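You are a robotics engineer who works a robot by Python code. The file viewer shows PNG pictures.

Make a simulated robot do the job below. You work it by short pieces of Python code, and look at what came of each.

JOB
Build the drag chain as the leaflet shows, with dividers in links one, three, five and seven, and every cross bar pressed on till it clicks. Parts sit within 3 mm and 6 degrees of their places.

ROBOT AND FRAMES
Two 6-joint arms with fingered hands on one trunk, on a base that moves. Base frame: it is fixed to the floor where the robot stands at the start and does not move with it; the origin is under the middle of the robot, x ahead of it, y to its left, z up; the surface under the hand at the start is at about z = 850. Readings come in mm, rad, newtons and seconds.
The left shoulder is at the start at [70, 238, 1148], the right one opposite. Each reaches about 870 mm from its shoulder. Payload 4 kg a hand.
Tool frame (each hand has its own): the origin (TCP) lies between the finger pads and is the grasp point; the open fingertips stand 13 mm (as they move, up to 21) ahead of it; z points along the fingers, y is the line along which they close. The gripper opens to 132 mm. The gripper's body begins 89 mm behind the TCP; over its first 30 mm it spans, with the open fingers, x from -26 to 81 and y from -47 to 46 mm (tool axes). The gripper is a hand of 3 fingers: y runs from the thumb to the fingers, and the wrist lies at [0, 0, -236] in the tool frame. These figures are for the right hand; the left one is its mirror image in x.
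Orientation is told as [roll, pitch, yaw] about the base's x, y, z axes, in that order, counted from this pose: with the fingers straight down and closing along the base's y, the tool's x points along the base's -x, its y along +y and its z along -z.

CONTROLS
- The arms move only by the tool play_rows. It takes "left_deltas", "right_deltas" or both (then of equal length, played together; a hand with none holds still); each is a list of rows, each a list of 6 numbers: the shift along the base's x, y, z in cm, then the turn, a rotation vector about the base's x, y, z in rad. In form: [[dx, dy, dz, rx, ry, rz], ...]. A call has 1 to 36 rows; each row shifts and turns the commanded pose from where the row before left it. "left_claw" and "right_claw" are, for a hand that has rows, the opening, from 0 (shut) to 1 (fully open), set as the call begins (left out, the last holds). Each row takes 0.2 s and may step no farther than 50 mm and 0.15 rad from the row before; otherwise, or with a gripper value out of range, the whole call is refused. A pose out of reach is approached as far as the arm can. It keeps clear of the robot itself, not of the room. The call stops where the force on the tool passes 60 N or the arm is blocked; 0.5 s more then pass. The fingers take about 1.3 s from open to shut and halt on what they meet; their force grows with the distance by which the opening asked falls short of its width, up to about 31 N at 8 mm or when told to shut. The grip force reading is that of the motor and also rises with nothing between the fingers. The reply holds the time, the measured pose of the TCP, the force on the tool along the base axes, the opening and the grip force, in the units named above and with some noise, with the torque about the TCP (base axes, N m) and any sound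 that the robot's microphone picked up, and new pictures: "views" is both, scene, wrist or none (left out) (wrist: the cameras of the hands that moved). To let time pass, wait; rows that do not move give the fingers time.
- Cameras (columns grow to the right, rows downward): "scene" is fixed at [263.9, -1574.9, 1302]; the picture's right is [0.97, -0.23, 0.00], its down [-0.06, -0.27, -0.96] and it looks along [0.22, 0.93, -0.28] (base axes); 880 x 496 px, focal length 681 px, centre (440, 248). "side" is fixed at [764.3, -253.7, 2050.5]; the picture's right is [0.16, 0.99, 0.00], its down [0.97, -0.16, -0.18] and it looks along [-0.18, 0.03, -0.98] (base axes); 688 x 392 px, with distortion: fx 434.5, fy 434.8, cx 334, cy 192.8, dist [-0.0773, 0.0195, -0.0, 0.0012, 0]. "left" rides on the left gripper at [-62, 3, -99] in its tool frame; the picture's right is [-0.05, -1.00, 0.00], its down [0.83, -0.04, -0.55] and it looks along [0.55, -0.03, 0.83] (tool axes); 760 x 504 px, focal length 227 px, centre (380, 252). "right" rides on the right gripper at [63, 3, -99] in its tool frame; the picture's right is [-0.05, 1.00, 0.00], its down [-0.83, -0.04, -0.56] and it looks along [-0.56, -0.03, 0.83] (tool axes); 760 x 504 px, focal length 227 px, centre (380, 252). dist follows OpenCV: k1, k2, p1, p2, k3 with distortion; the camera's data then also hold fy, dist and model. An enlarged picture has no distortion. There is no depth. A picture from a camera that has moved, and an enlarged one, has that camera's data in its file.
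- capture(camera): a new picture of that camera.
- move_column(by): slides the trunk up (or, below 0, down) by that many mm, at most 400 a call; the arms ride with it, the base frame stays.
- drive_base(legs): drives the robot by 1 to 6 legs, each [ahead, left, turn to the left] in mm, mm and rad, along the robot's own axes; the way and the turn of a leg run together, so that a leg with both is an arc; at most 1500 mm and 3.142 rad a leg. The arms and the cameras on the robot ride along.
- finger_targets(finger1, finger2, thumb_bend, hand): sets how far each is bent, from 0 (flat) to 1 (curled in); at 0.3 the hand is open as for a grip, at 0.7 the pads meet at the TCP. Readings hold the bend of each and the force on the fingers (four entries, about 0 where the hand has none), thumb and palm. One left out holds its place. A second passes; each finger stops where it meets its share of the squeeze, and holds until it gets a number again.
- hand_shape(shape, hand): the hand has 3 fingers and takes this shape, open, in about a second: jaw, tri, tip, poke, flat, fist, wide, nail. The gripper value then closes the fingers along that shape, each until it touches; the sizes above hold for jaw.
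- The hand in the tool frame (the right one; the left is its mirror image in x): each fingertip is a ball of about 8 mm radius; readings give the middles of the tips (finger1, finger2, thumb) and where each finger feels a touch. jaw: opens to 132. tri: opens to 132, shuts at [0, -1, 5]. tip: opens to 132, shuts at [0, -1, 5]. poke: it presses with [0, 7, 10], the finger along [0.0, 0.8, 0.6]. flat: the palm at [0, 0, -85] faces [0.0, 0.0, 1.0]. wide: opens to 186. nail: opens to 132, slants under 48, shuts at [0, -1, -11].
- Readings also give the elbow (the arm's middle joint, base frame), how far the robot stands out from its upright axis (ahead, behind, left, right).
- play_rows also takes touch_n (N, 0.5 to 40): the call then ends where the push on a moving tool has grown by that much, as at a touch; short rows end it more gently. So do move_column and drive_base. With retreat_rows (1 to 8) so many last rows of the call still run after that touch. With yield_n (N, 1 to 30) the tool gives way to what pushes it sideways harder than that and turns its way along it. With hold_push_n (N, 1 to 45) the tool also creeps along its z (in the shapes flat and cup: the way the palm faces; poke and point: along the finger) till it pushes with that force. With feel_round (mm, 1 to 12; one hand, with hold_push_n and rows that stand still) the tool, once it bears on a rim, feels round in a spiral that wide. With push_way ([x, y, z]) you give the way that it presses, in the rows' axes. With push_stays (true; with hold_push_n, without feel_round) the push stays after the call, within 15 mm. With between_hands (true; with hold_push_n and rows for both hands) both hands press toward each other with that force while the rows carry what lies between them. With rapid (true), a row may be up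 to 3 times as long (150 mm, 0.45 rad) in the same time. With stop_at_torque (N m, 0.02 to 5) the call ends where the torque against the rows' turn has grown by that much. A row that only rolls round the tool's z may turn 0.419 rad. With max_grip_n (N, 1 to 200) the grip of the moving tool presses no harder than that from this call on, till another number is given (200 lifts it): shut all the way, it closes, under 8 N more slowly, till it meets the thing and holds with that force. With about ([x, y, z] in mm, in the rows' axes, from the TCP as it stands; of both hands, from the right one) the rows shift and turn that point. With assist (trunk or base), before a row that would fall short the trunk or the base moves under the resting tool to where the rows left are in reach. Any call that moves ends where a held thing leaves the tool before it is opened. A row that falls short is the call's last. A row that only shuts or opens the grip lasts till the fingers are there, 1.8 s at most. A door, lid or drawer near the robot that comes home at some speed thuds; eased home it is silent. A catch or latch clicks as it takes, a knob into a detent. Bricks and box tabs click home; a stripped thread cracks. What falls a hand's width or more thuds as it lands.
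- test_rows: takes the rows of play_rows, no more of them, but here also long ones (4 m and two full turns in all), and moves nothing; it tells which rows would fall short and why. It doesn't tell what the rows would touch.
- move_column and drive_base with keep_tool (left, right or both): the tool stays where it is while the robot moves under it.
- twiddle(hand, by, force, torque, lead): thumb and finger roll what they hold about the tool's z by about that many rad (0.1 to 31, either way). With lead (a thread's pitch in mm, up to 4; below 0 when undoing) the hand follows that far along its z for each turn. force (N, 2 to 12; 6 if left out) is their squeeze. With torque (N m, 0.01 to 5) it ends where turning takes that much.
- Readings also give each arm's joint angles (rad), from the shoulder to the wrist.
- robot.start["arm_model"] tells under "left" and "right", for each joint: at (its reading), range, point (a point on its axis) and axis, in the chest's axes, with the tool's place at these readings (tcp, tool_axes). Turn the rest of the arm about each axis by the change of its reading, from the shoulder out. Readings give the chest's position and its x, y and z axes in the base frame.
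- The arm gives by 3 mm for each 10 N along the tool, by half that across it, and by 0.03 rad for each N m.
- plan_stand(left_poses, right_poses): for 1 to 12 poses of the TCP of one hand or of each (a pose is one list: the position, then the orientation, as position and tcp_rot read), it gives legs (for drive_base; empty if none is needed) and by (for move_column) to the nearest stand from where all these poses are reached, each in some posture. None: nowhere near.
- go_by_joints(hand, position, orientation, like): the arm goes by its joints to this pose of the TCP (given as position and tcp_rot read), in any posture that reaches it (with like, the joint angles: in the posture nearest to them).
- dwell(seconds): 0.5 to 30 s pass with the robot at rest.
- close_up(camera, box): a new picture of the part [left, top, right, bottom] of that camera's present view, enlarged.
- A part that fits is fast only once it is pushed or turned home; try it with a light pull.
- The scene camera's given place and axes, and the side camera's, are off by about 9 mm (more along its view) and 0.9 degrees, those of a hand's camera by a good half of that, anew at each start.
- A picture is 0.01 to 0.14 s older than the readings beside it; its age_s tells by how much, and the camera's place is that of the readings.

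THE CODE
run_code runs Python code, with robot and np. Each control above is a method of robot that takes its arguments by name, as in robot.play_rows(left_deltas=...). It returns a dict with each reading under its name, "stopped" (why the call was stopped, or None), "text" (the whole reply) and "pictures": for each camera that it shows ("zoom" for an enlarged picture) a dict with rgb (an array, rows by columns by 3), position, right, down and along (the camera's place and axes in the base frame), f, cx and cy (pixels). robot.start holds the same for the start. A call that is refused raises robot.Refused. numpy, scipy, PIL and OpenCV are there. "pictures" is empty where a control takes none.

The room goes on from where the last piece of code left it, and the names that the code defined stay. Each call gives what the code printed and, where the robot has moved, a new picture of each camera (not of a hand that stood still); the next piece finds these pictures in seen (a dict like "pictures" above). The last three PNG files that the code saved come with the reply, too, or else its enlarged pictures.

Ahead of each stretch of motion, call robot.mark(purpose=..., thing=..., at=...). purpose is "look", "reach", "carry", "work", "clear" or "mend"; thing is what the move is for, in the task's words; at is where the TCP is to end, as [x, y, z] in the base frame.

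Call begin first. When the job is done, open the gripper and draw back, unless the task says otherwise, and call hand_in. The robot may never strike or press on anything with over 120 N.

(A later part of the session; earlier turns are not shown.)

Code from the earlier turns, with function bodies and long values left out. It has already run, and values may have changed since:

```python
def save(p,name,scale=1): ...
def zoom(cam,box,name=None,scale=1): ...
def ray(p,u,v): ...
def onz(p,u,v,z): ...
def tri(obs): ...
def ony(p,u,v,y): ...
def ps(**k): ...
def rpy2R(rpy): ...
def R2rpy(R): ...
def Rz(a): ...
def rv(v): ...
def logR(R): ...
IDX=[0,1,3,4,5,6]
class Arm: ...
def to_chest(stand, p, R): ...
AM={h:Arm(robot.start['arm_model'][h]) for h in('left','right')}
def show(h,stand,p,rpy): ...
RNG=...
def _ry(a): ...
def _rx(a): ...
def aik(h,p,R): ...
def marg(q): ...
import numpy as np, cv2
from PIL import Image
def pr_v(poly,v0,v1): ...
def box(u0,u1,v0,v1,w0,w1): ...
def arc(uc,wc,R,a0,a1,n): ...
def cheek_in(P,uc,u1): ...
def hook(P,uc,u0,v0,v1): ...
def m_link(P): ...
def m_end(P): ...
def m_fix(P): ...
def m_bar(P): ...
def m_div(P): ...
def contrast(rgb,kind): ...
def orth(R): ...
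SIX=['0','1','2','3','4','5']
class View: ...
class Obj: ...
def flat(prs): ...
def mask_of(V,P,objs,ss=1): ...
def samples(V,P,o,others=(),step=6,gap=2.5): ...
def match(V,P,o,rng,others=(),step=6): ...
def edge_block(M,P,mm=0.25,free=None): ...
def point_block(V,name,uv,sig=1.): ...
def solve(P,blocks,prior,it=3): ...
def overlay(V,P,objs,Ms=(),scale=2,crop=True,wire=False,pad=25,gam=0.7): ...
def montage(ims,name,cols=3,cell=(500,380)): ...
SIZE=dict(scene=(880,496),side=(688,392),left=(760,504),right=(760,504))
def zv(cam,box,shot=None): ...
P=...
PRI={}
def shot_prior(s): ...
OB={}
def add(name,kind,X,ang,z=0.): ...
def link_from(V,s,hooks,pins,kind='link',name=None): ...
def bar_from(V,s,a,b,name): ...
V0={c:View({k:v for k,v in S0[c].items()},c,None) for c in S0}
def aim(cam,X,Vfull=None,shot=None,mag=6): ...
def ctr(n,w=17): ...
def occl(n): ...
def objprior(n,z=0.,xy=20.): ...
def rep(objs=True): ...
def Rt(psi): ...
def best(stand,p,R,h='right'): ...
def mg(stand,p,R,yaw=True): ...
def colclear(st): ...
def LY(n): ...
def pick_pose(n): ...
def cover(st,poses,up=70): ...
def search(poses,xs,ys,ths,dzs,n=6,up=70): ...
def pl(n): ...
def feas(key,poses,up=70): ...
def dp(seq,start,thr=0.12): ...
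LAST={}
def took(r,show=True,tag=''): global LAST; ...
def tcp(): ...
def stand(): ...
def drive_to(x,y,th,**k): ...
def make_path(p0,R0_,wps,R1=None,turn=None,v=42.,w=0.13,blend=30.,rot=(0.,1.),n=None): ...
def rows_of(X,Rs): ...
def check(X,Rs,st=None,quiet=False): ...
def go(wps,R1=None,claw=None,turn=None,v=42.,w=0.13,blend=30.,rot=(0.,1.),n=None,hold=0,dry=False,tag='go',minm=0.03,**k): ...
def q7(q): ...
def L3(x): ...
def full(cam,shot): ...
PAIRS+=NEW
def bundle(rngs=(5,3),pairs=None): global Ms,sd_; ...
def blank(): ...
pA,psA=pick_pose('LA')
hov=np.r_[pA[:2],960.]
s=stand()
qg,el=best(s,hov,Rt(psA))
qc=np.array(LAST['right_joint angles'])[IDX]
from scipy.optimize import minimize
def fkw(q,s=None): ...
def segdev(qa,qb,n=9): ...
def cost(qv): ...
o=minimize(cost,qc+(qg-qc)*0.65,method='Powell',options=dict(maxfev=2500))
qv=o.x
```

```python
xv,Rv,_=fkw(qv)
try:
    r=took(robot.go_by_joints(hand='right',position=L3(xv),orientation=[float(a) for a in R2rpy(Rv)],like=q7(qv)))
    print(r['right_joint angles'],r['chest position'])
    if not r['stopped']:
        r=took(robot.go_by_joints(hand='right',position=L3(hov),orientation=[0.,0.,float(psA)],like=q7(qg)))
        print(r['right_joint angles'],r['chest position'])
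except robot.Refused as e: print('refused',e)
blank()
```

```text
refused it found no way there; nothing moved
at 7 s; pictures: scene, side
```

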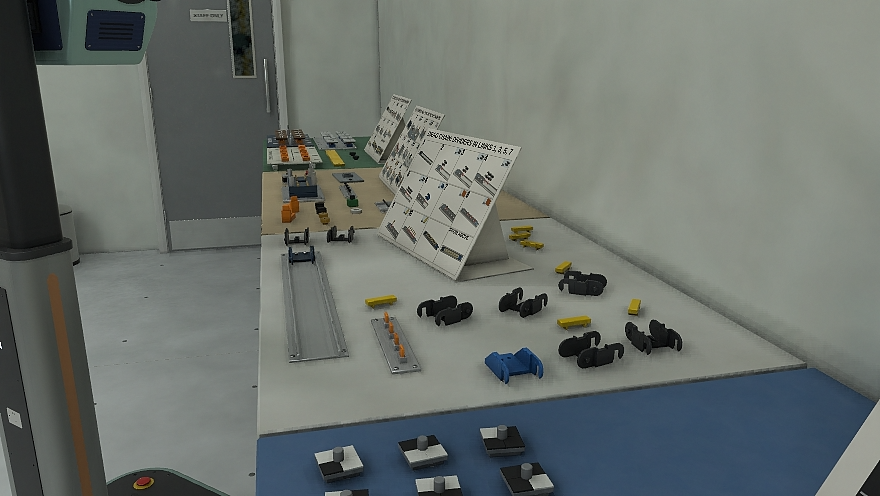

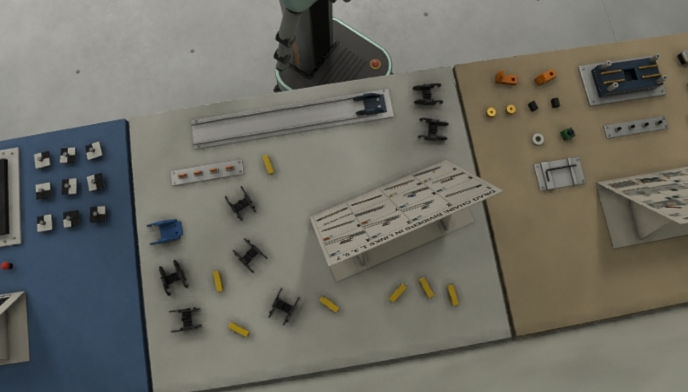

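```python
def psr(p,rpy): return ps(right_poses=[L3(p)+[float(a) for a in rpy]])['text'].replace('\n',' ')
print('hov',psr(hov,[0,0,psA]))
print('pick',psr([hov[0],hov[1],880],[0,0,psA]))
print('via',psr(xv,R2rpy(Rv)))
for n in('LB',): p_,a_=pick_pose(n);print(n,psr(p_,[0,0,a_]),best(stand(),p_,Rt(a_))[0])
for i in(1,2): print(i,psr(pl(i)[0],[0,0,-np.pi/2]),best(stand(),pl(i)[0],Rt(-np.pi/2))[0])
for y in (60,30,0,-30): print(y,psr([308,y,960],[0,0,psA]),best(stand(),[308,y,960],Rt(psA))[0])
p,R=tcp()
r=robot.test_rows(right_deltas=[list(np.r_[(hov-p)/10,0,0,psA-0.781])]);print(r['text'])
blank()
```

```text
hov legs: [[0.0, 75.0, 0.0]] by: 0.0
pick legs: [[0.0, 75.0, 0.0]] by: 0.0
via legs: [[0.0, 75.0, 0.0]] by: 0.0
LB legs: [[75.0, 0.0, 0.0]] by: 0.0 [ 0.37  0.    1.16  0.   -1.53 -2.06]
1 legs: [] by: 0.0 [-0.41  0.39  1.96  0.36 -1.52  0.93]
2 legs: [] by: 0.0 [-0.57  0.62  2.    0.53 -1.36  1.03]
60 legs: [[0.0, 75.0, 0.0]] by: 0.0 [ 0.08 -0.22  1.78 -0.22 -1.85  0.85]
30 legs: [] by: 0.0 [ 0.01 -0.15  1.86 -0.16 -1.87  0.85]
0 legs: [] by: 0.0 [-0.05 -0.08  1.94 -0.08 -1.89  0.87]
-30 legs: [] by: 0.0 [-0.12  0.01  2.01  0.02 -1.89  0.91]
right hand would fall short: row 1 (row 1: joint 6 at its end (1 is at the shoulder); short by 406.0 mm and 1.658 rad; no clear posture reaches the last pose from here; it does with the base 71.0 mm ahead and 71.0 to the left; it does with the tool turned by [0.035, 0.262, 0.0] rad about the base axes; with assist the robot looks for a place from which the rows are in reach)
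right fingertips at the last pose, as now bent (base frame): [[381.0, 91.0, 956.0], [378.0, 67.0, 956.0], [232.0, 97.0, 957.0]]
at 7 s; pictures: scene, side
```

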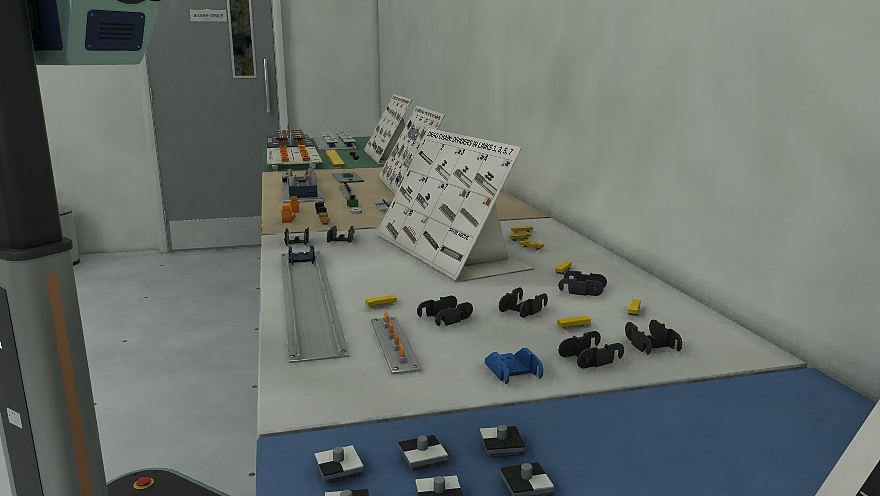

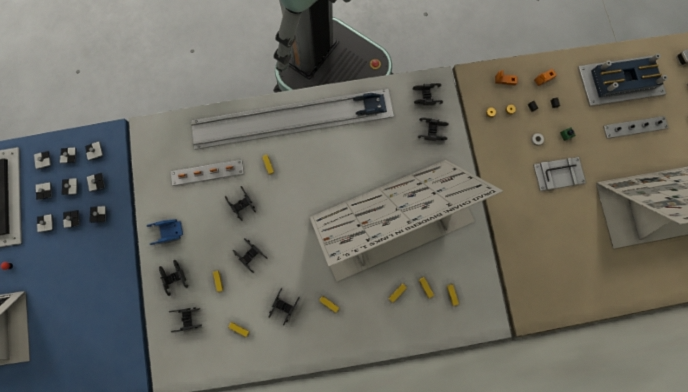

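```python
def tr(pt,psi):
    p,R=tcp();w=logR(Rt(psi)@R.T);r=robot.test_rows(right_deltas=[[float(x) for x in np.r_[(np.array(pt)-p)/10,w]]]);t=r['text'].split('\n')[0]
    return t[t.find('rad;')+4:][:150] if 'rad;' in t else t[:100]
pB,psB=pick_pose('LB')
for d in (0,0.5,1.0,-2.): print('LB',d,best(stand(),pB,Rt(psB-d))[0],psr(pB,[0,0,psB-d]),tr(pB,psB-d))
s=stand()
def cw(x,y,z): return np.r_[(Rz(s[2])@[x,y,0])[:2]+s[:2],z]
for x in (250,350,450,550,600):
    for z in (880,960):
        row=[]
        for y in (-237,-210,-190,-170,-150,-130):
            q=best(s,cw(x,y,z),Rt(s[2]-1.57))[0]
            row.append(('%.2f'%q[1] if q is not None and marg(q).min()>0 else 'x')+('+' if 'legs: [] by: 0' in psr(cw(x,y,z),[0,0,s[2]-1.57]) else '-'))
        print(x,z,row)
blank()
```

```text
LB 0 [ 0.37  0.    1.16  0.   -1.53 -2.06] legs: [[75.0, 0.0, 0.0]] by: 0.0  another posture of the arm reaches the last pose; with assist the robot looks for a place from which the rows are in reach)
LB 0.5 [ 0.37  0.    1.16  0.   -1.53 -1.56] legs: [[75.0, 0.0, 0.0]] by: 0.0  another posture of the arm reaches the last pose; with assist the robot looks for a place from which the rows are in reach)
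LB 1.0 [ 0.37  0.    1.16  0.   -1.53 -1.06] legs: [[75.0, 0.0, 0.0]] by: 0.0  another posture of the arm reaches the last pose; with assist the robot looks for a place from which the rows are in reach)
LB -2.0 [ 0.37  0.    1.16  0.   -1.53  2.22] legs: [[75.0, 0.0, 0.0]] by: 0.0  another posture of the arm reaches the last pose; with assist the robot looks for a place from which the rows are in reach)
250 880 ['-0.00+', '-0.14+', '-0.24-', '-0.34-', 'x-', 'x-']
250 960 ['-0.00+', '-0.22-', '-0.37-', 'x-', 'x-', 'x-']
350 880 ['-0.00+', '-0.10+', '-0.18+', '-0.25-', '-0.32-', '-0.39-']
350 960 ['-0.00+', '-0.14+', '-0.24-', '-0.34-', 'x-', 'x-']
450 880 ['-0.00+', '-0.07+', '-0.13+', '-0.18-', '-0.23-', '-0.28-']
450 960 ['-0.00+', '-0.09+', '-0.16+', '-0.22-', '-0.29-', '-0.35-']
550 880 ['-0.00-', '-0.05-', '-0.09-', '-0.13-', '-0.17-', '-0.20-']
550 960 ['-0.00-', '-0.06-', '-0.11-', '-0.15-', '-0.20-', '-0.24-']
600 880 ['-0.00-', '-0.05-', '-0.08-', '-0.11-', '-0.14-', '-0.17-']
600 960 ['-0.00-', '-0.05-', '-0.09-', '-0.13-', '-0.17-', '-0.20-']
at 7 s; pictures: scene, side
```

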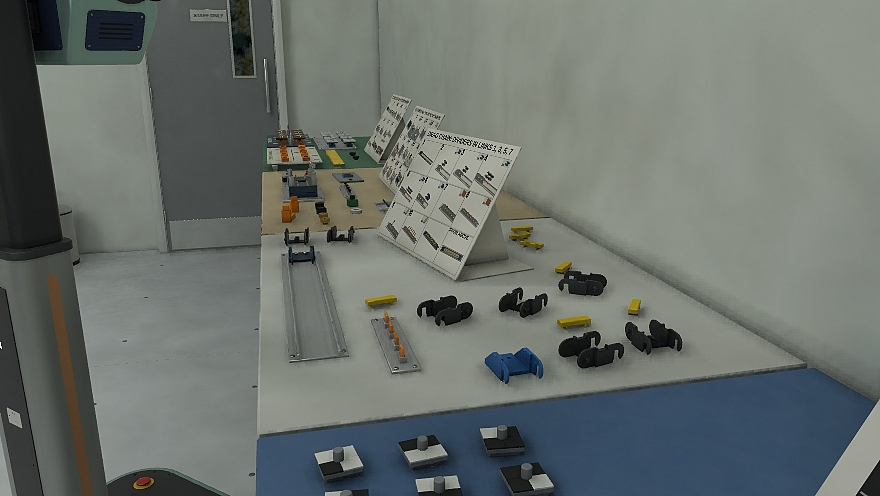

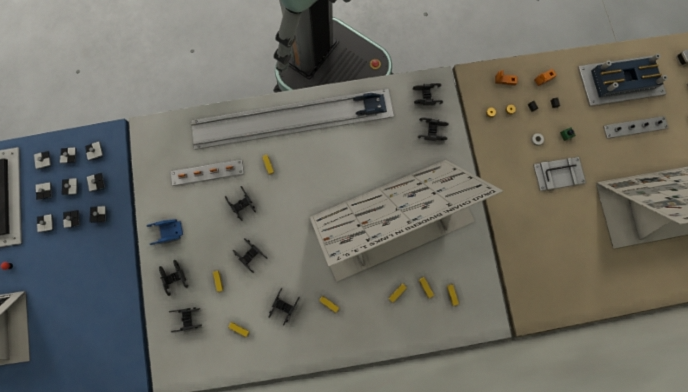

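```python
RNG[1,0]=-0.2
s1=(-160.,-72.,0.785,1446.4)
for nm,(p_,a_) in dict(LA=pick_pose('LA'),LB=pick_pose('LB'),p1=pl(1),p2=pl(2)).items():
    print(nm,[best(s1,p_+[0,0,dz],Rt(a_))[0] for dz in (0,75)])
robot.mark(purpose='reach',thing='link one',at=L3([pA[0],pA[1],880]))
drive_to(*s1[:3])
hov=np.r_[pA[:2],955.];qg,el=best(stand(),hov,Rt(psA));qc=np.array(LAST['right_joint angles'])[IDX]
try:
    r=took(robot.go_by_joints(hand='right',position=L3(hov),orientation=[0.,0.,float(psA)],like=q7(qg)))
    print(r['right_joint angles'],r['chest position'])
except robot.Refused as e:
    print('refused',e)
    o=minimize(cost,qc+(qg-qc)*0.65,method='Powell',options=dict(maxfev=2500));qv=o.x
    print(qv,o.fun,fkw(qv)[0],R2rpy(fkw(qv)[1]))
    for a,b in((qc,qv),(qv,qg)): z=segdev(a,b,7);print(np.array(z[:3]),z[3].round().tolist())
blank()
```

```text
LA [array([ 0.09, -0.06,  1.52, -0.06, -1.62,  0.91]), array([ 0.11, -0.07,  1.74, -0.07, -1.85,  0.89])]
LB [array([ 0.34,  0.13,  1.19,  0.12, -1.53, -2.1 ]), array([ 0.34,  0.16,  1.43,  0.15, -1.77, -2.08])]
p1 [array([-0.48,  0.65,  1.91,  0.58, -1.37,  0.99]), array([-0.56,  0.97,  2.13,  0.79, -1.37,  1.25])]
p2 [array([-0.67,  0.89,  1.92,  0.73, -1.15,  1.08]), None]
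drive t 8.5 pos [364.4, -177.7, 1471.9] rot [-0.006, 0.004, 0.783] F [-0.1, 0.7, -0.1] w 132.0 g 0.2  
  stand [-167.8   -66.5     0.78 1446.8 ] [-164.1, -73.3, 0.778]
 t 16.4 pos [308.2, 90.3, 954.1] rot [0.0, -0.004, -1.687] F [0.0, -0.1, -0.9] w 132.1 g 0.2  
[0.113, -0.068, 0.0, 1.731, -0.072, -1.845, 0.887] [-162.8, -71.2, 1449.2]
at 16 s; pictures: scene, right, left, side
```

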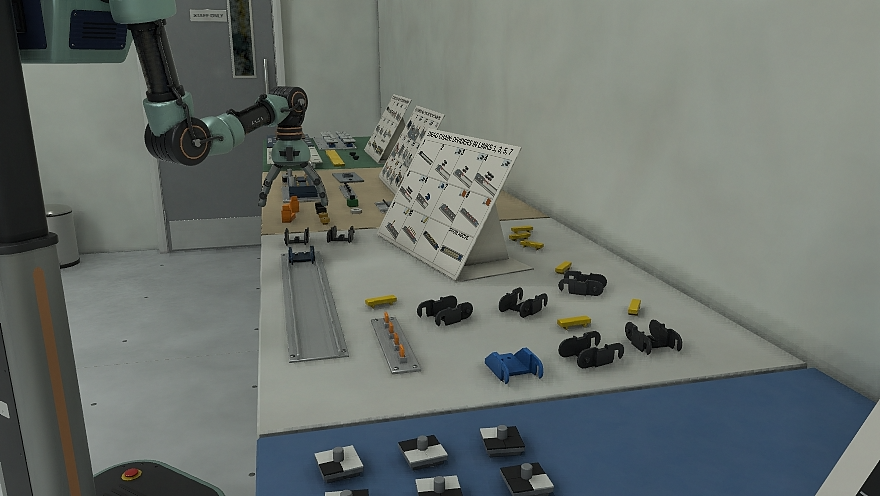

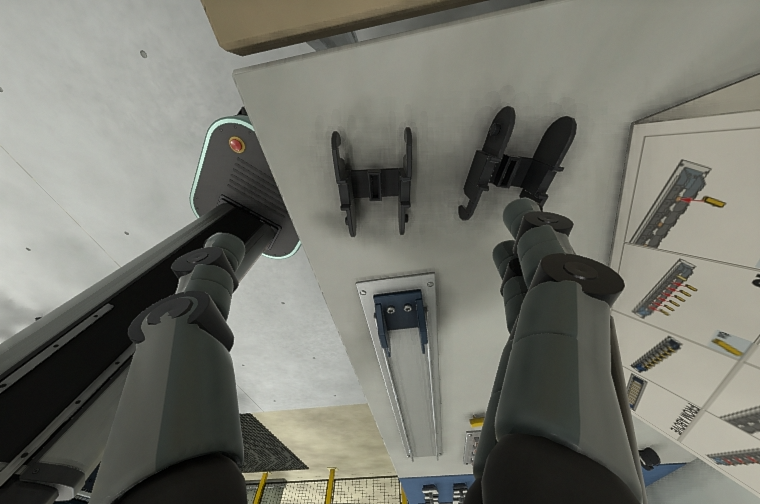

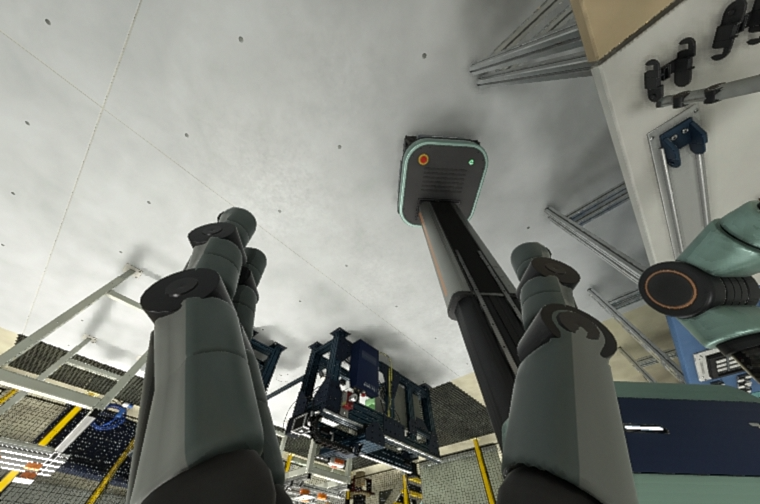

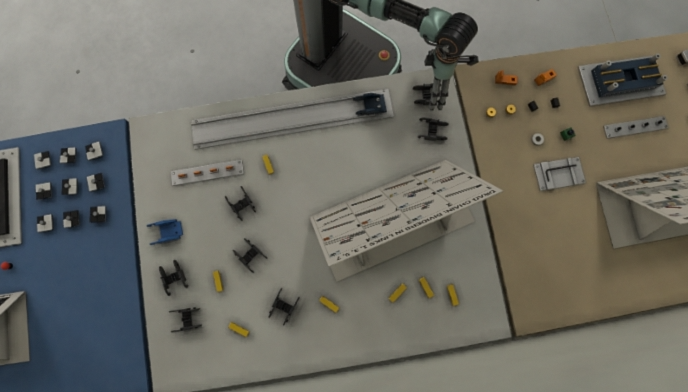

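```python
VR=full('right','r2')
NEW=[(aim('right',ctr('LA'),VR,'r2',4),['LA']),(aim('right',ctr('LB'),VR,'r2',3.5),['LB']),(aim('right',ctr('FIX'),VR,'r2',6),['FIX'])]
PAIRS+=NEW;PRI.update(shot_prior('r2'))
# allow for a little arm error in each shot
for s in('r0','r1','l0','l1','r2'):
    for k in range(3): PRI[s+'_%d'%k]=(0.,0.6)
bundle((20,10,4));rep()
for s in('r0','r1','r2'): print(s,np.array([P[s+'_'+k] for k in SIX]))
montage([overlay(V,P,[OB[n] for n in ns],scale=1) for V,ns in NEW],'a.png',cell=(450,420))
print(VR.t,VR.R,LAST['right_position'],LAST['right_tcp_rot'])
p,R=tcp();print('mount',R.T@(VR.t-p),VR.R@R)
```

```text
20 {None: 0.12, 'l0': 0.12, 'r0': 0.12, 'r1': 0.12, 'l1': 0.08, 'r2': 0.19}
10 {None: 0.11, 'l0': 0.11, 'r0': 0.12, 'r1': 0.12, 'l1': 0.06, 'r2': 0.12}
4 {None: 0.12, 'l0': 0.11, 'r0': 0.12, 'r1': 0.12, 'l1': 0.06, 'r2': 0.09}
{'hp': 29.23, 'H': 29.26, 's': 5.03, 'ch': 6.48, 'cw': 2.74, 'hh': 29.15, 'st': 19.32, 'a': 11.9, 'P': 56.07, 'Wi': 20.22, 'Wo': 27.78, 'hn': 24.37, 'tp': 2.88, 'ti': 3.12, 'rp': 3.89, 'Wp': 27.56, 'to': 3.16, 'tf': 2.32, 'su': 11.99, 'sv': 5.35, 'sh': 11.49, 'e1': -12.16, 'e2': -39.98, 'e3': -49.93, 'eh': 7.13, 'ef': 5.29, 'f1': 11.5, 'f2': 39.05, 'f3': 49.32, 'fh': 7.19, 'ff': 4.98, 'bu': 7.6, 'bv': 27.72, 'bl': 6.18, 'bt': 7.95, 'blu': 7.8, 'bl0': 16.14, 'bl1': 19.49, 'du': 8.95, 'dv': 1.86, 'dh': 21.33, 'zt': 852.7, 'FIX_z': 4.18, 'hs': 5.6}
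scene [-7.25  3.38  5.08 -3.08 -9.75 -4.19] [2.61 1.76 1.8  0.11 1.73 0.5 ]
side [ 1.02  4.14 -7.68 -3.27  8.69 -5.79] [1.06 1.21 2.09 0.88 0.67 1.77]
left [-2.46 -4.96 -0.59  2.03  7.65  5.16] [0.92 1.41 1.67 1.14 1.39 1.75]
right [  5.51   0.83   3.08 -11.73  -3.95  -1.2 ] [0.57 1.11 1.55 0.78 1.24 1.66]
LA 310.7 90.1 83.1; LB 419.4 83.1 -107.4; LC 539.2 -489.5 -156.4; LD 683.2 -484.7 37.4; LE 709.6 -702.9 14.5; LF 826.1 -681.0 -90.5; LG 835.6 -413.9 144.3; END 580.6 -716.5 -85.6; b1 439.5 -399.2 -78.3; b2 739.6 -581.3 -84.8; b3 875.1 -542.2 -36.1; b4 849.1 -291.9 -44.6; b5 851.0 -104.9 35.9; b6 850.2 -25.6 -72.3; b7 881.9 41.1 -85.2; FIX 313.0 -85.7 89.8; d1 431.1 -508.2 89.9; d2 431.0 -554.1 90.0; d3 430.8 -600.1 90.0; d4 430.6 -646.0 90.1; r0 [-0.39 -0.39  0.16 -0.67 -0.79 -0.6 ]
r1 [ 0.72  0.33 -0.09  0.78  0.67  1.1 ]
r2 [-0.16  0.09  0.03 -0.46  0.   -0.54]
[ 318.9  150.6 1053.8] [[ 0.99 -0.17  0.  ]
 [-0.14 -0.82  0.56]
 [-0.09 -0.55 -0.83]] [308.2, 90.3, 954.1] [0.0, -0.004, -1.687]
mount [ 60.73   3.64 -99.94] [[-0.05  1.   -0.  ]
 [-0.83 -0.04 -0.56]
 [-0.55 -0.03  0.83]]
at 16 s; pictures: a.png
```

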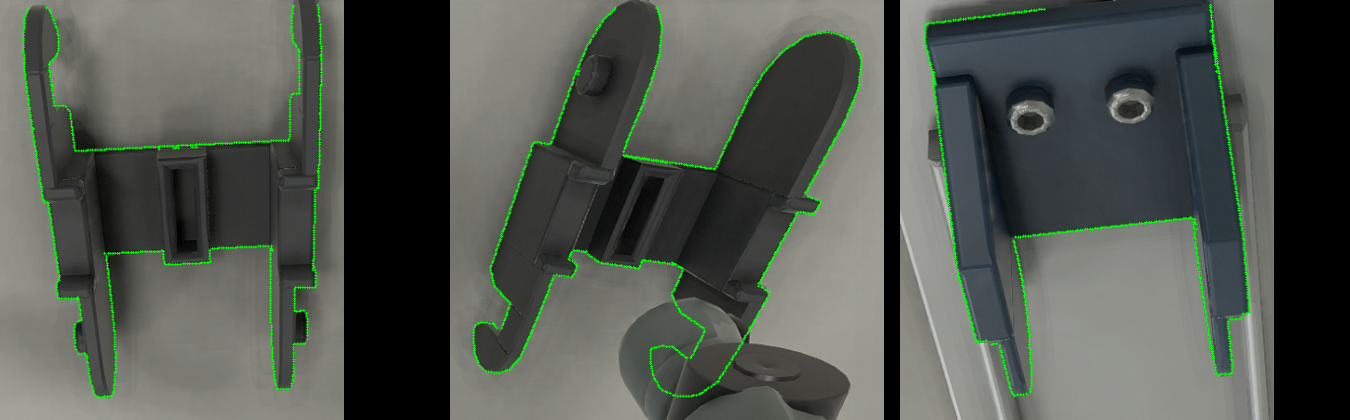

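```python
pA,psA=pick_pose('LA')
r=go([[pA[0],pA[1],P['zt']+34]],Rt(psA),claw=0.58,v=14,views='wrist')
print(r['right_fingertips'],r['right_bend'])
V=View(r['pictures']['right'],'right','r3');p,R=tcp();print('mount',R.T@(V.t-p),(V.R@R).round(4).tolist())
VR=full('right','r3');print(VR.t-V.t)
NEW=[(aim('right',ctr('LA'),VR,'r3',2.5),['LA'])]
W=aim('scene',ctr('LA')+[0,0,30])
montage([overlay(NEW[0][0],P,[OB['LA']],scale=1,crop=False),W.rgb],'a.png',cols=2,cell=(800,504))
```

```text
go t 18.3 pos [309.8, 89.4, 887.0] rot [0.003, 0.003, -1.697] F [-0.4, 0.1, 0.1] w 75.9 g 0.0  {"right joints allow a turn about the tool's z of": [2.094, -3.84]}
[[11.9, 45.7, 5.2], [-12.0, 46.4, 4.9], [0.3, -47.0, 4.3]] [0.47, 0.47, 0.47]
mount [  61.34    3.95 -100.01] [[-0.0514, 0.9987, 0.0025], [-0.8318, -0.0414, -0.5535], [-0.5526, -0.0305, 0.8329]]
[0. 0. 0.]
at 18 s; pictures: scene, right, side, a.png
```

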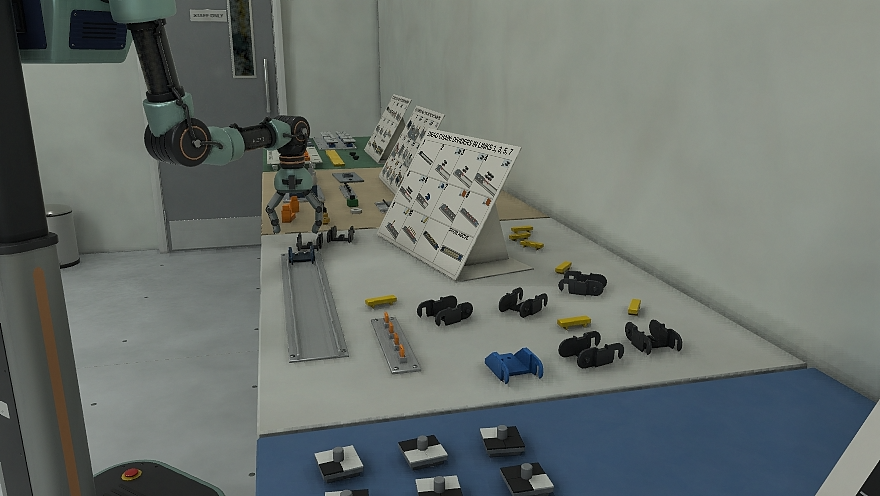

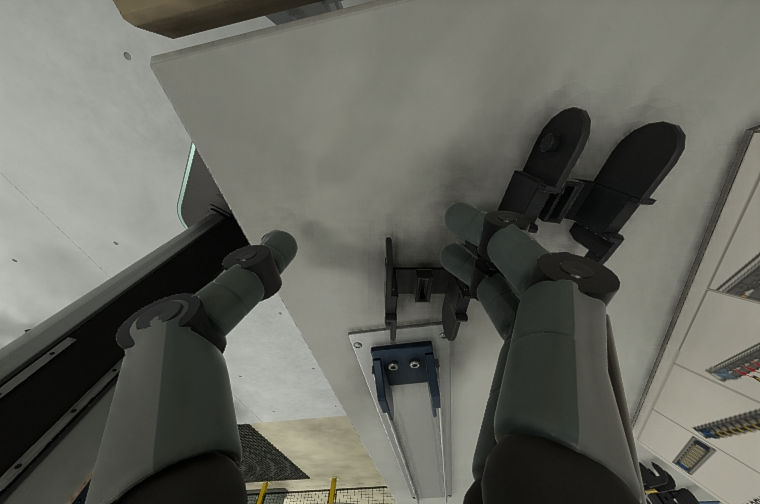

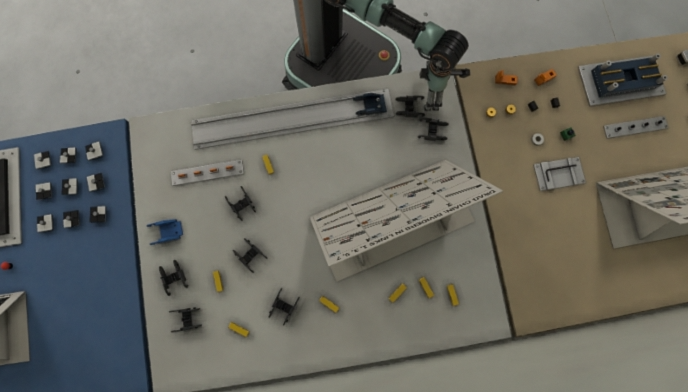

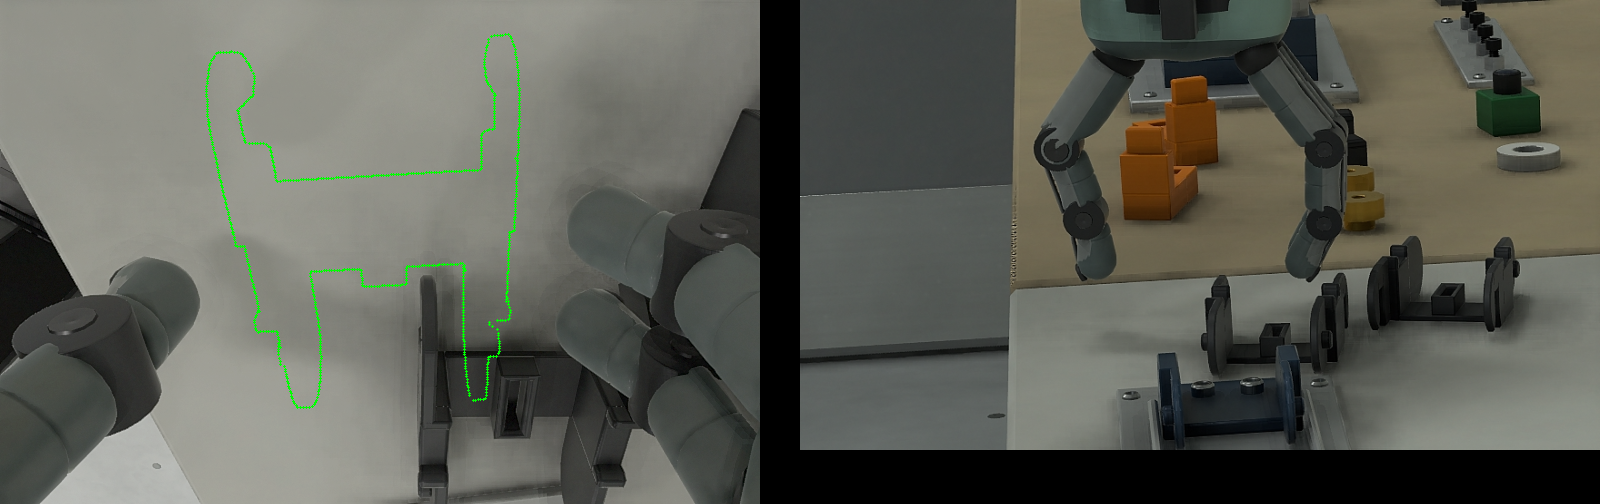

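```python
def freeze(n):
    """keep the old views of a thing under an old name, so that it can get a new pose"""
    k=0
    while n+'o%d'%k in OB: k+=1
    m=n+'o%d'%k;OB[m]=Obj(m,OB[n].kind,OB[n].zkey)
    for s in('_x','_y','_z','_a','_rx','_ry'):
        if n+s in P: P[m+s]=P[n+s]
        if n+s in PRI: PRI[m+s]=PRI.pop(n+s)
    for V,ns in PAIRS:
        if n in ns: ns[ns.index(n)]=m
def fit(names,views,rngs=(12,6,3),dof=('_x','_y','_a'),sig=dict(_x=20,_y=20,_z=10,_a=200,_rx=100,_ry=100),extra=None,others=None,mm=0.25):
    pri={n+d:(P.get(n+d,0.),sig[d]) for n in names for d in dof};pri.update(extra or {})
    for rng in rngs:
        Ms=[match(V,P,OB[n],rng,(others or {}).get(n,occl(n)),step=6) for V in views for n in names];Ms=[m for m in Ms if m]
        B=[edge_block(M,P,mm) for M in Ms];sd=solve(P,B,pri,3)
    print('  fit',[(M['o'].name,M['V'].cam,'%d/%d'%(len(M['i']),M['N']),float(np.round(np.median(abs(b[0](P))*M['sig']*M['mmpx']),2))) for b,M in zip(B,Ms)])
    return Ms,sd
def pr(n): print(n,'x %.2f y %.2f z %.2f yaw %.2f rx %.2f ry %.2f'%(P[n+'_x'],P[n+'_y'],P.get(n+'_z',0),np.degrees(P[n+'_a']/1e3),np.degrees(P.get(n+'_rx',0)/1e3),np.degrees(P.get(n+'_ry',0)/1e3)))
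freeze('LA')
X=V0['side'].onz(P,409.5,106,868);P['LA_x'],P['LA_y']=X[0],X[1]+2;print(X)
Ws=aim('side',ctr('LA'));Wc=aim('scene',ctr('LA'));Wr=aim('right',ctr('LA'),VR,'r3',3.5)
fit(['LA'],[Ws],(20,12,6));pr('LA');fit(['LA'],[Ws,Wc,Wr],(12,6,3));pr('LA')
pr('LB');P0=dict(P);fit(['LB'],[Ws,Wc],(4,3));pr('LB');P.update(P0)
montage([overlay(V,P,[OB['LA'],OB['LB']],scale=2) for V in (Ws,Wc,Wr)],'a.png',cell=(500,420))
```

```text
[338.38  29.   868.  ]
  fit [('LA', 'side', '79/126', 0.09)]
LA x 338.25 y 31.81 z 0.00 yaw 79.65 rx 0.00 ry 0.00
  fit [('LA', 'side', '81/127', 0.12), ('LA', 'scene', '106/118', 0.11), ('LA', 'right', '212/319', 0.17)]
LA x 338.21 y 31.90 z 0.00 yaw 79.53 rx 0.00 ry 0.00
LB x 419.42 y 83.10 z 0.00 yaw -107.42 rx 0.00 ry 0.00
  fit [('LB', 'side', '68/100', 0.11), ('LB', 'scene', '94/101', 0.12)]
LB x 419.41 y 82.94 z 0.00 yaw -107.50 rx 0.00 ry 0.00
at 18 s; pictures: a.png
```

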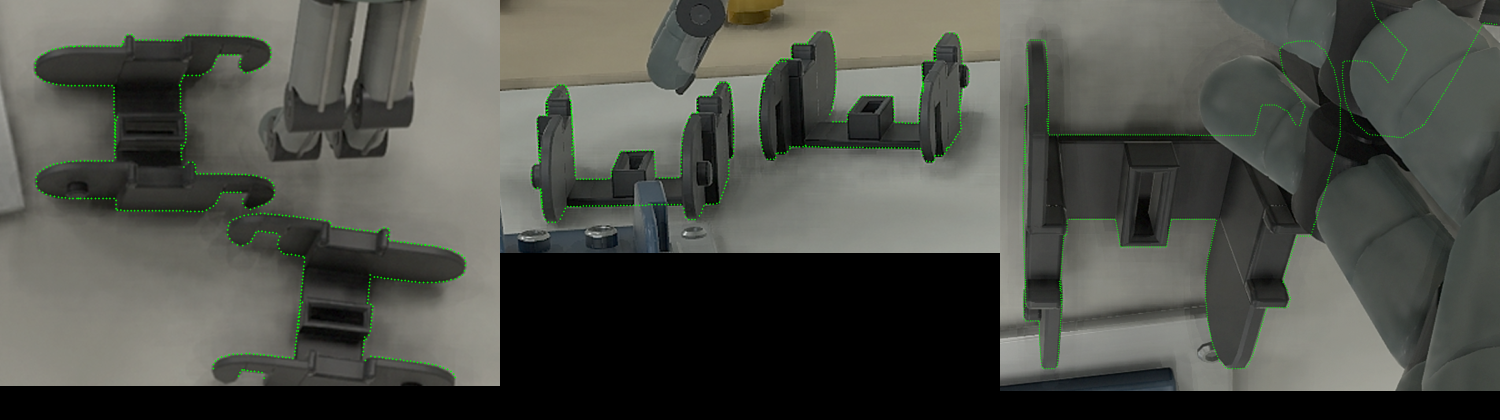

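```python
MT=np.array([62.4,3.3,-99.3]);MR=orth(np.array([[-0.052,0.9986,0.001],[-0.8307,-0.0426,-0.5551],[-0.5542,-0.0297,0.8319]]))
def tool_of(V):
    R=V.R.T@MR;return V.t-R@MT,R
BIAS=[]
def grip_link(n,u=3.):
    return OB[n].world(P,np.array([u,0,25.])),P[n+'_a']*1e-3-np.pi
pt,Rr=tool_of(VR);b=tcp()[0]-pt;print('bias',b,logR(tcp()[1]@Rr.T)*1e3)
g,psi=grip_link('LA');b=np.array([-0.2,1.0,-0.3])
robot.mark(purpose='mend',thing='link one',at=L3(g))
p,R=tcp()
r=go([p+[0,0,28],np.r_[g[:2]+b[:2],p[2]+28],g+b],Rt(psi),v=16,blend=[14,12],rot=(0.2,0.7),views='wrist')
VR=View(r['pictures']['right'],'right','r4');pt,Rr=tool_of(VR);print('bias',tcp()[0]-pt,logR(tcp()[1]@Rr.T)*1e3)
Ws=aim('side',ctr('LA'));Wc=aim('scene',ctr('LA')+[0,0,20]);Wr=aim('right',ctr('LA'),VR,'r4',2.2)
P0=dict(P);fit(['LA'],[Wr],(10,5,3),dof=('_x','_y','_z','_a'));pr('LA');Rl,tl=OB['LA'].pose(P);print('link in tool',Rr.T@(tl-pt));P.update(P0);pr('LA')
montage([overlay(V,P,[OB['LA']],scale=2,pad=70) for V in (Ws,Wc,Wr)],'a.png',cell=(500,420))
```

```text
bias [-0.43  0.93 -0.59] [-2.12 -1.07 -0.59]
  rows 10 margins [1.2  0.15 0.85 2.74 0.28 2.03] jump 0.05 elbow zmin 1133
go t 20.5 pos [338.5, 34.7, 878.5] rot [-0.003, 0.003, -1.75] F [-0.4, -0.1, -0.3] w 76.1 g 0.1  {"right joints allow a turn about the tool's z of": [1.92, -3.84]}
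bias [-1.06 -0.41  1.61] [-0.62 -0.47  1.3 ]
  fit [('LA', 'right', '214/252', 0.08)]
LA x 339.31 y 32.81 z -1.15 yaw 79.63 rx 0.00 ry 0.00
link in tool [-2.4   0.25 25.33]
LA x 338.21 y 31.90 z 0.00 yaw 79.53 rx 0.00 ry 0.00
at 21 s; pictures: scene, right, side, a.png
```

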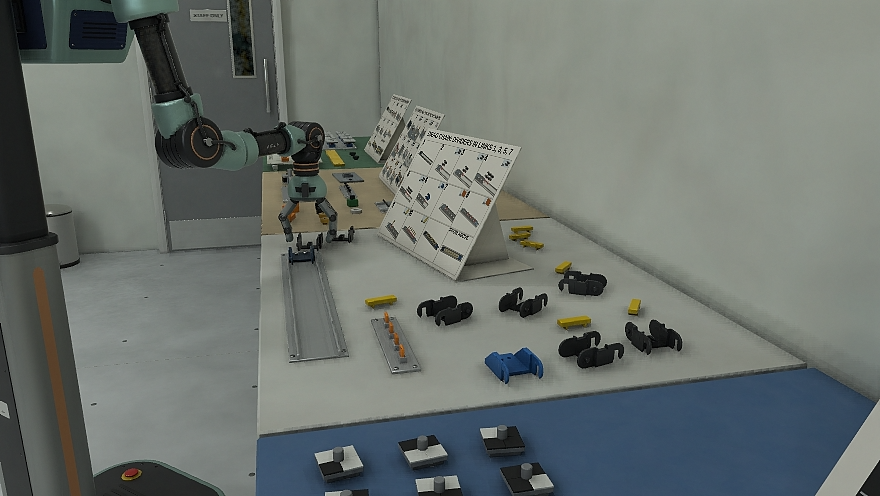

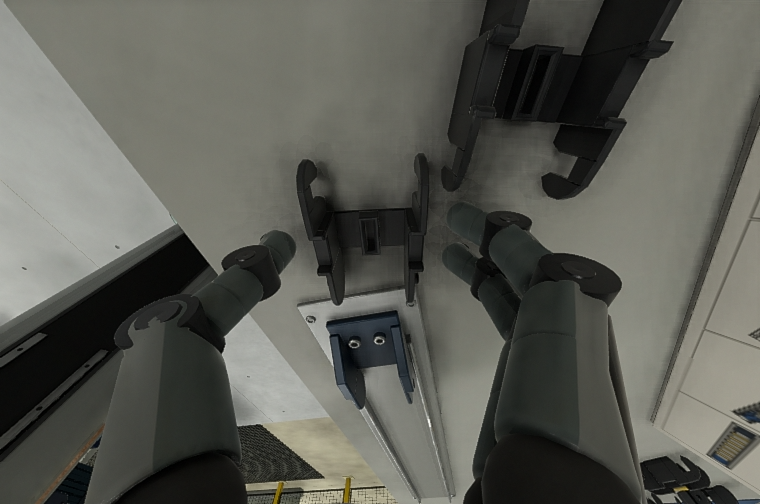

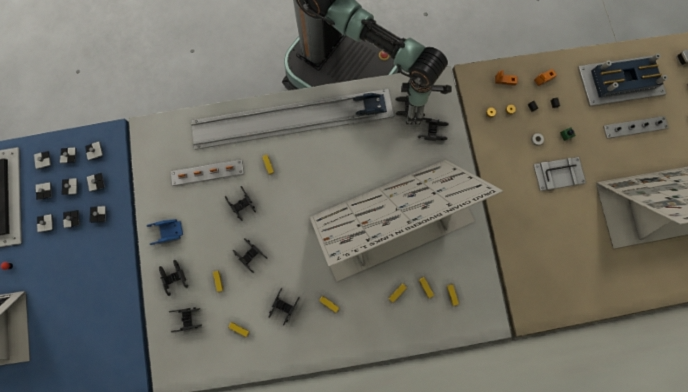

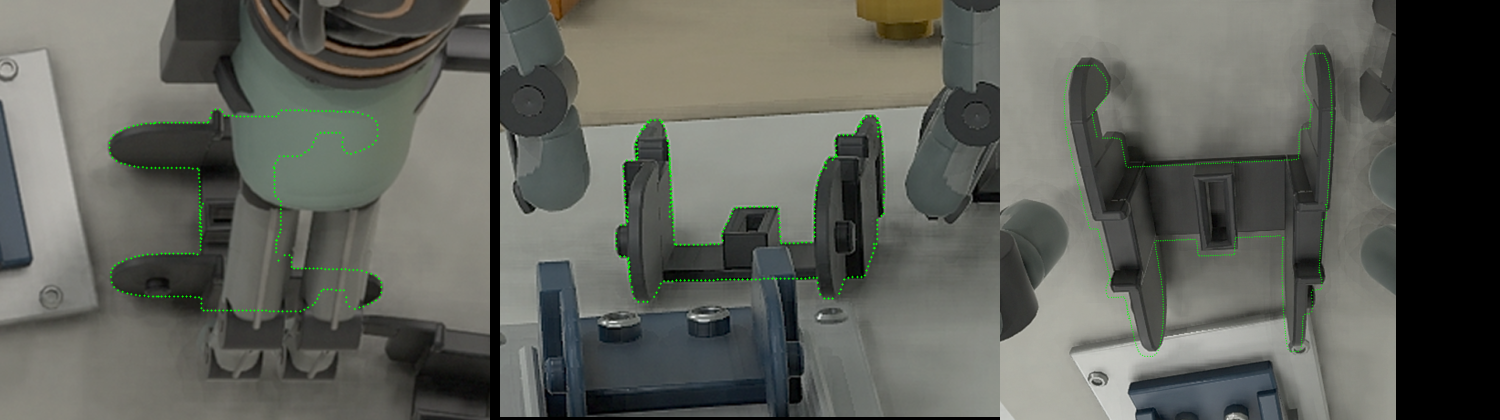

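```python
def grip(claw,**k): return took(robot.play_rows(right_deltas=[[0.]*6],right_claw=claw,**k),tag='grip')
r=grip(0.)
print(r['right_fingertips'],r['right_finger forces'])
def slot(i): # the place of link i: origin and yaw
    return OB['FIX'].world(P,np.array([-56.*i,0,0])),P['FIX_a']*1e-3
o1,a1=slot(1);g=o1+Rz(a1)@[2.4,0,25.3]
robot.mark(purpose='carry',thing='link one',at=L3(g))
if 50<r['right_grip_width']<60:
    p,R=tcp()
    r=go([p+[0,0,58],np.r_[g[:2],p[2]+58],g+[0,0,37]],Rt(a1-np.pi),v=30,blend=[28,14],rot=(0.15,0.8),hold=1,views='wrist')
    VR=View(r['pictures']['right'],'right','r5');pt,Rr=tool_of(VR);print('bias',tcp()[0]-pt,logR(tcp()[1]@Rr.T)*1e3)
    Wr=aim('right',tcp()[0]+[0,5,-25],VR,'r5',2.2);Wc=aim('scene',tcp()[0]+[0,0,-20]);montage([Wr.rgb,Wc.rgb],'a.png',cols=2,cell=(800,504))
```

```text
grip t 22.0 pos [338.6, 34.5, 878.5] rot [-0.003, 0.003, -1.75] F [-0.6, -1.0, 0.6] w 50.9 g 30.9  {"right joints allow a turn about the tool's z of": [1.92, -3.84]}
[[12.3, 32.4, 5.8], [-13.1, 32.7, 4.9], [-0.5, -34.1, 4.2]] [9.9, 9.8, 0.1, 0.1, 19.6, 0.0]
  rows 11 margins [0.68 0.32 0.48 2.2  0.23 1.91] jump 0.12 elbow zmin 1133
go t 24.6 pos [316.1, -138.8, 917.7] rot [-0.001, 0.001, -1.576] F [0.5, -0.7, -0.4] w 50.2 g 31.1  {"right joints allow a turn about the tool's z of": [1.92, -4.014]}
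bias [2.34 1.19 0.43] [ 2.11  1.79 -0.11]
at 25 s; pictures: scene, right, side, a.png
```

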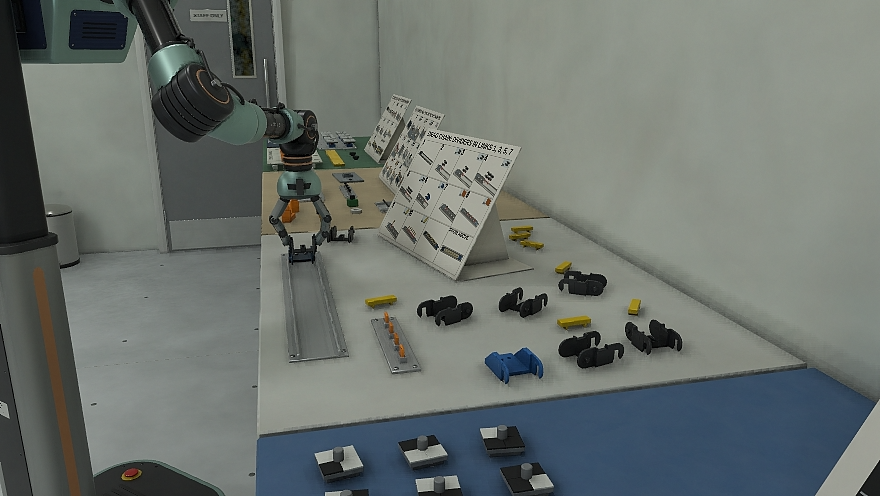

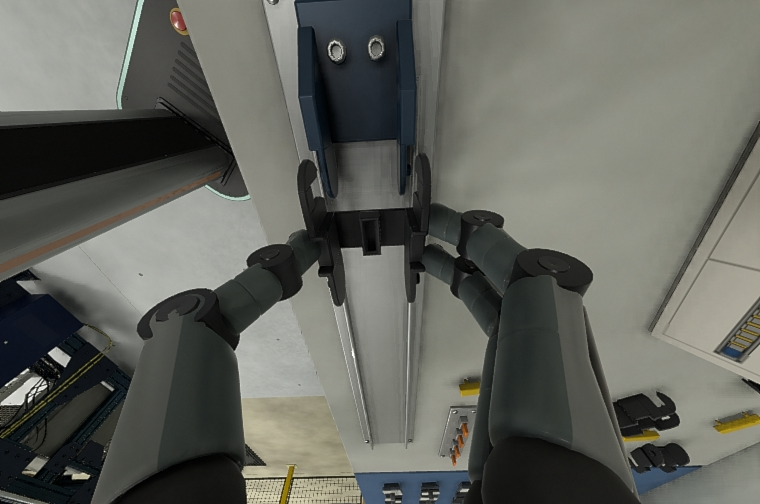

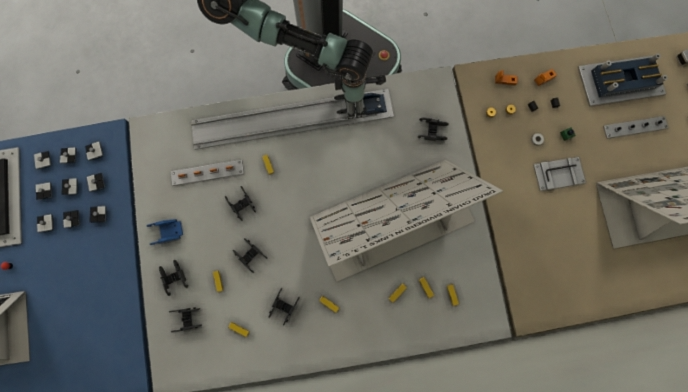

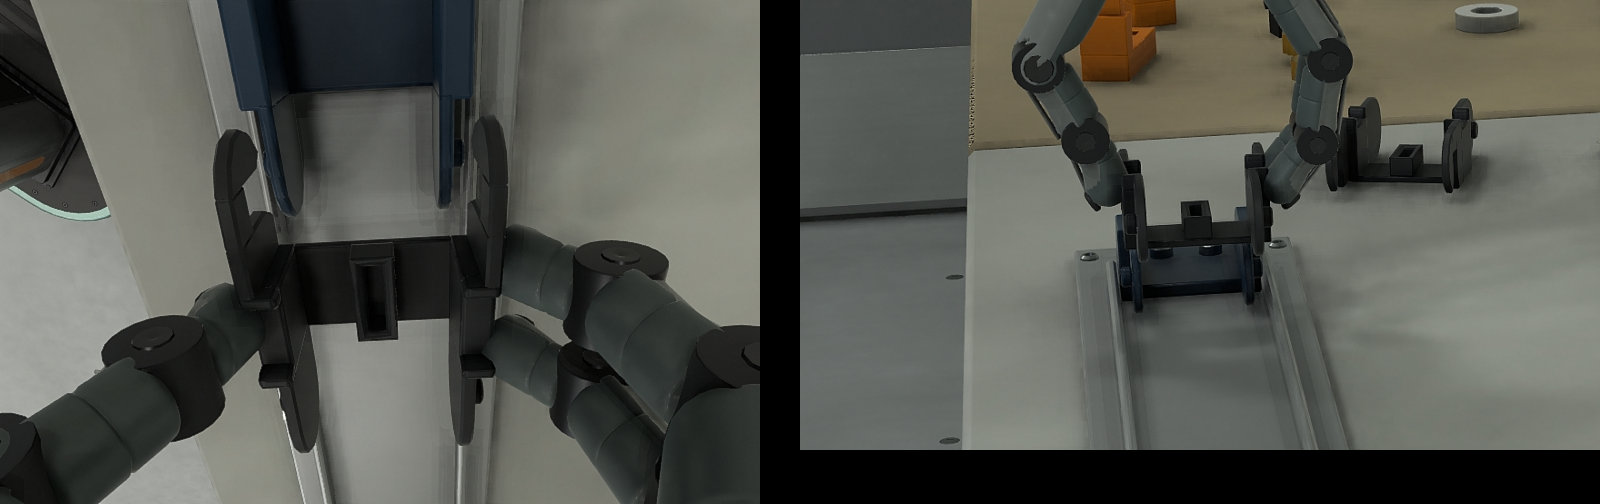

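```python
SHOT=[10]
def snap():
    """hand picture now, with a name of its own for its pose error"""
    SHOT[0]+=1;s='r%d'%SHOT[0];V=full('right',s);return V
def tool_now(V):
    """tool pose in the world, after this shot's fit"""
    R,t=V.pose(P);c=np.array([P['right'+k] for k in SIX]);Rm=rv(c[3:]*1e-3)@MR;tm=MT+MR.T@c[:3]
    Rt_=R.T@Rm;return t-Rt_@tm,Rt_
def zbox(Vf,X,pad=12,maxmag=6):
    uv=Vf.proj(P,X);a=uv.min(0)-pad;b=uv.max(0)+pad;c=(a+b)/2;W,H=SIZE[Vf.cam]
    mag=float(np.clip(min(W/(b[0]-a[0]),H/(b[1]-a[1])),1,maxmag));w,h=W/mag/2,H/mag/2;u=np.clip(c[0],w,W-w);v=np.clip(c[1],h,H-h)
    return zv(Vf.cam,[u-w,v-h,u+w,v+h],Vf.shot)
def verts(n): return flat(OB[n].prisms(P))
def joint(free,fixed,pairs,shot,rngs=(14,8,4,3),sp=(2.,3.),allo=None):
    """free: {name: {dof: sigma}}; pairs: [(view,[names])]"""
    pri={n+d:(P.get(n+d,0.),s) for n,ds in free.items() for d,s in ds.items()}
    if shot: pri.update({shot+'_%d'%k:(0.,sp[0] if k<3 else sp[1]) for k in range(6)})
    allo=allo or list(free)+list(fixed)
    for rng in rngs:
        Ms=[match(V,P,OB[n],rng,[OB[m] for m in allo if m!=n]+occl(n),step=6) for V,ns in pairs for n in ns];Ms=[m for m in Ms if m]
        B=[edge_block(M,P,0.2) for M in Ms];sd=solve(P,B,pri,3)
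    print('  fit',' '.join('%s/%s %d/%d %.2f'%(M['o'].name,M['V'].cam[:2],len(M['i']),M['N'],np.median(abs(b[0](P))*M['sig']*M['mmpx'])) for b,M in zip(B,Ms)))
    return Ms,sd
D6=dict(_x=5,_y=5,_z=5,_a=60,_rx=60,_ry=60)
LT=(np.array([[1,0,0],[0,-1,0],[0,0,-1.]]),np.array([-2.4,0.25,25.3]))
def hold_guess(n,V,LT):
    pt,Rr=tool_now(V);OB[n].set(P,Rr@LT[0],pt+Rr@LT[1])
def in_tool(n,V):
    pt,Rr=tool_now(V);Rl,tl=OB[n].pose(P);return Rr.T@Rl,Rr.T@(tl-pt)
VR=snap();hold_guess('LA',VR,LT)
Wh=zbox(VR,verts('LA'));Wf=zbox(VR,verts('FIX'));Wc=aim('scene',ctr('LA')+[0,0,-20]);Ws=aim('side',ctr('LA'))
Ms,sd=joint({'LA':D6},['FIX'],[(Wh,['LA']),(Wf,['FIX'])],VR.shot);pr('LA');print('shot',np.array([P[VR.shot+'_'+k] for k in SIX]),{k:round(v,2) for k,v in sd.items() if k[:2]=='LA'})
Ms,sd=joint({'LA':D6},['FIX'],[(Wh,['LA']),(Wf,['FIX']),(Wc,['LA','FIX'])],VR.shot,(4,3));pr('LA');print('shot',np.array([P[VR.shot+'_'+k] for k in SIX]))
print('slot',slot(1),'tool',tool_now(VR)[0],'in tool',in_tool('LA',VR))
montage([overlay(Wh,P,[OB['LA']],scale=1),overlay(Wf,P,[OB['FIX']],scale=1),overlay(Wc,P,[OB['LA'],OB['FIX']],scale=2)],'a.png',cell=(450,450))
```

```text
fit LA/ri 287/330 0.07 FIX/ri 172/201 0.11
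LA x 314.99 y -140.95 z 40.98 yaw 89.67 rx 0.75 ry -0.10
shot [ 0.31 -0.43 -1.74 -0.16 -0.28  0.59] {'LA_x': np.float64(0.16), 'LA_y': np.float64(0.22), 'LA_z': np.float64(0.32), 'LA_a': np.float64(2.42), 'LA_rx': np.float64(5.09), 'LA_ry': np.float64(6.55)}
  fit LA/ri 287/330 0.08 FIX/ri 173/202 0.13 LA/sc 105/126 0.14 FIX/sc 73/73 0.16
LA x 315.01 y -141.05 z 40.78 yaw 89.70 rx 0.85 ry -0.20
shot [ 0.34 -0.34 -1.59 -1.14 -0.14  0.87]
slot (array([ 312.81, -141.71,  856.88]), np.float64(1.5676780949300464)) tool [ 314.19 -138.74  918.33] in tool (array([[ 1.  ,  0.  , -0.  ],
       [ 0.  , -1.  ,  0.02],
       [-0.  , -0.02, -1.  ]]), array([-2.24,  0.52, 24.85]))
at 25 s; pictures: a.png
```

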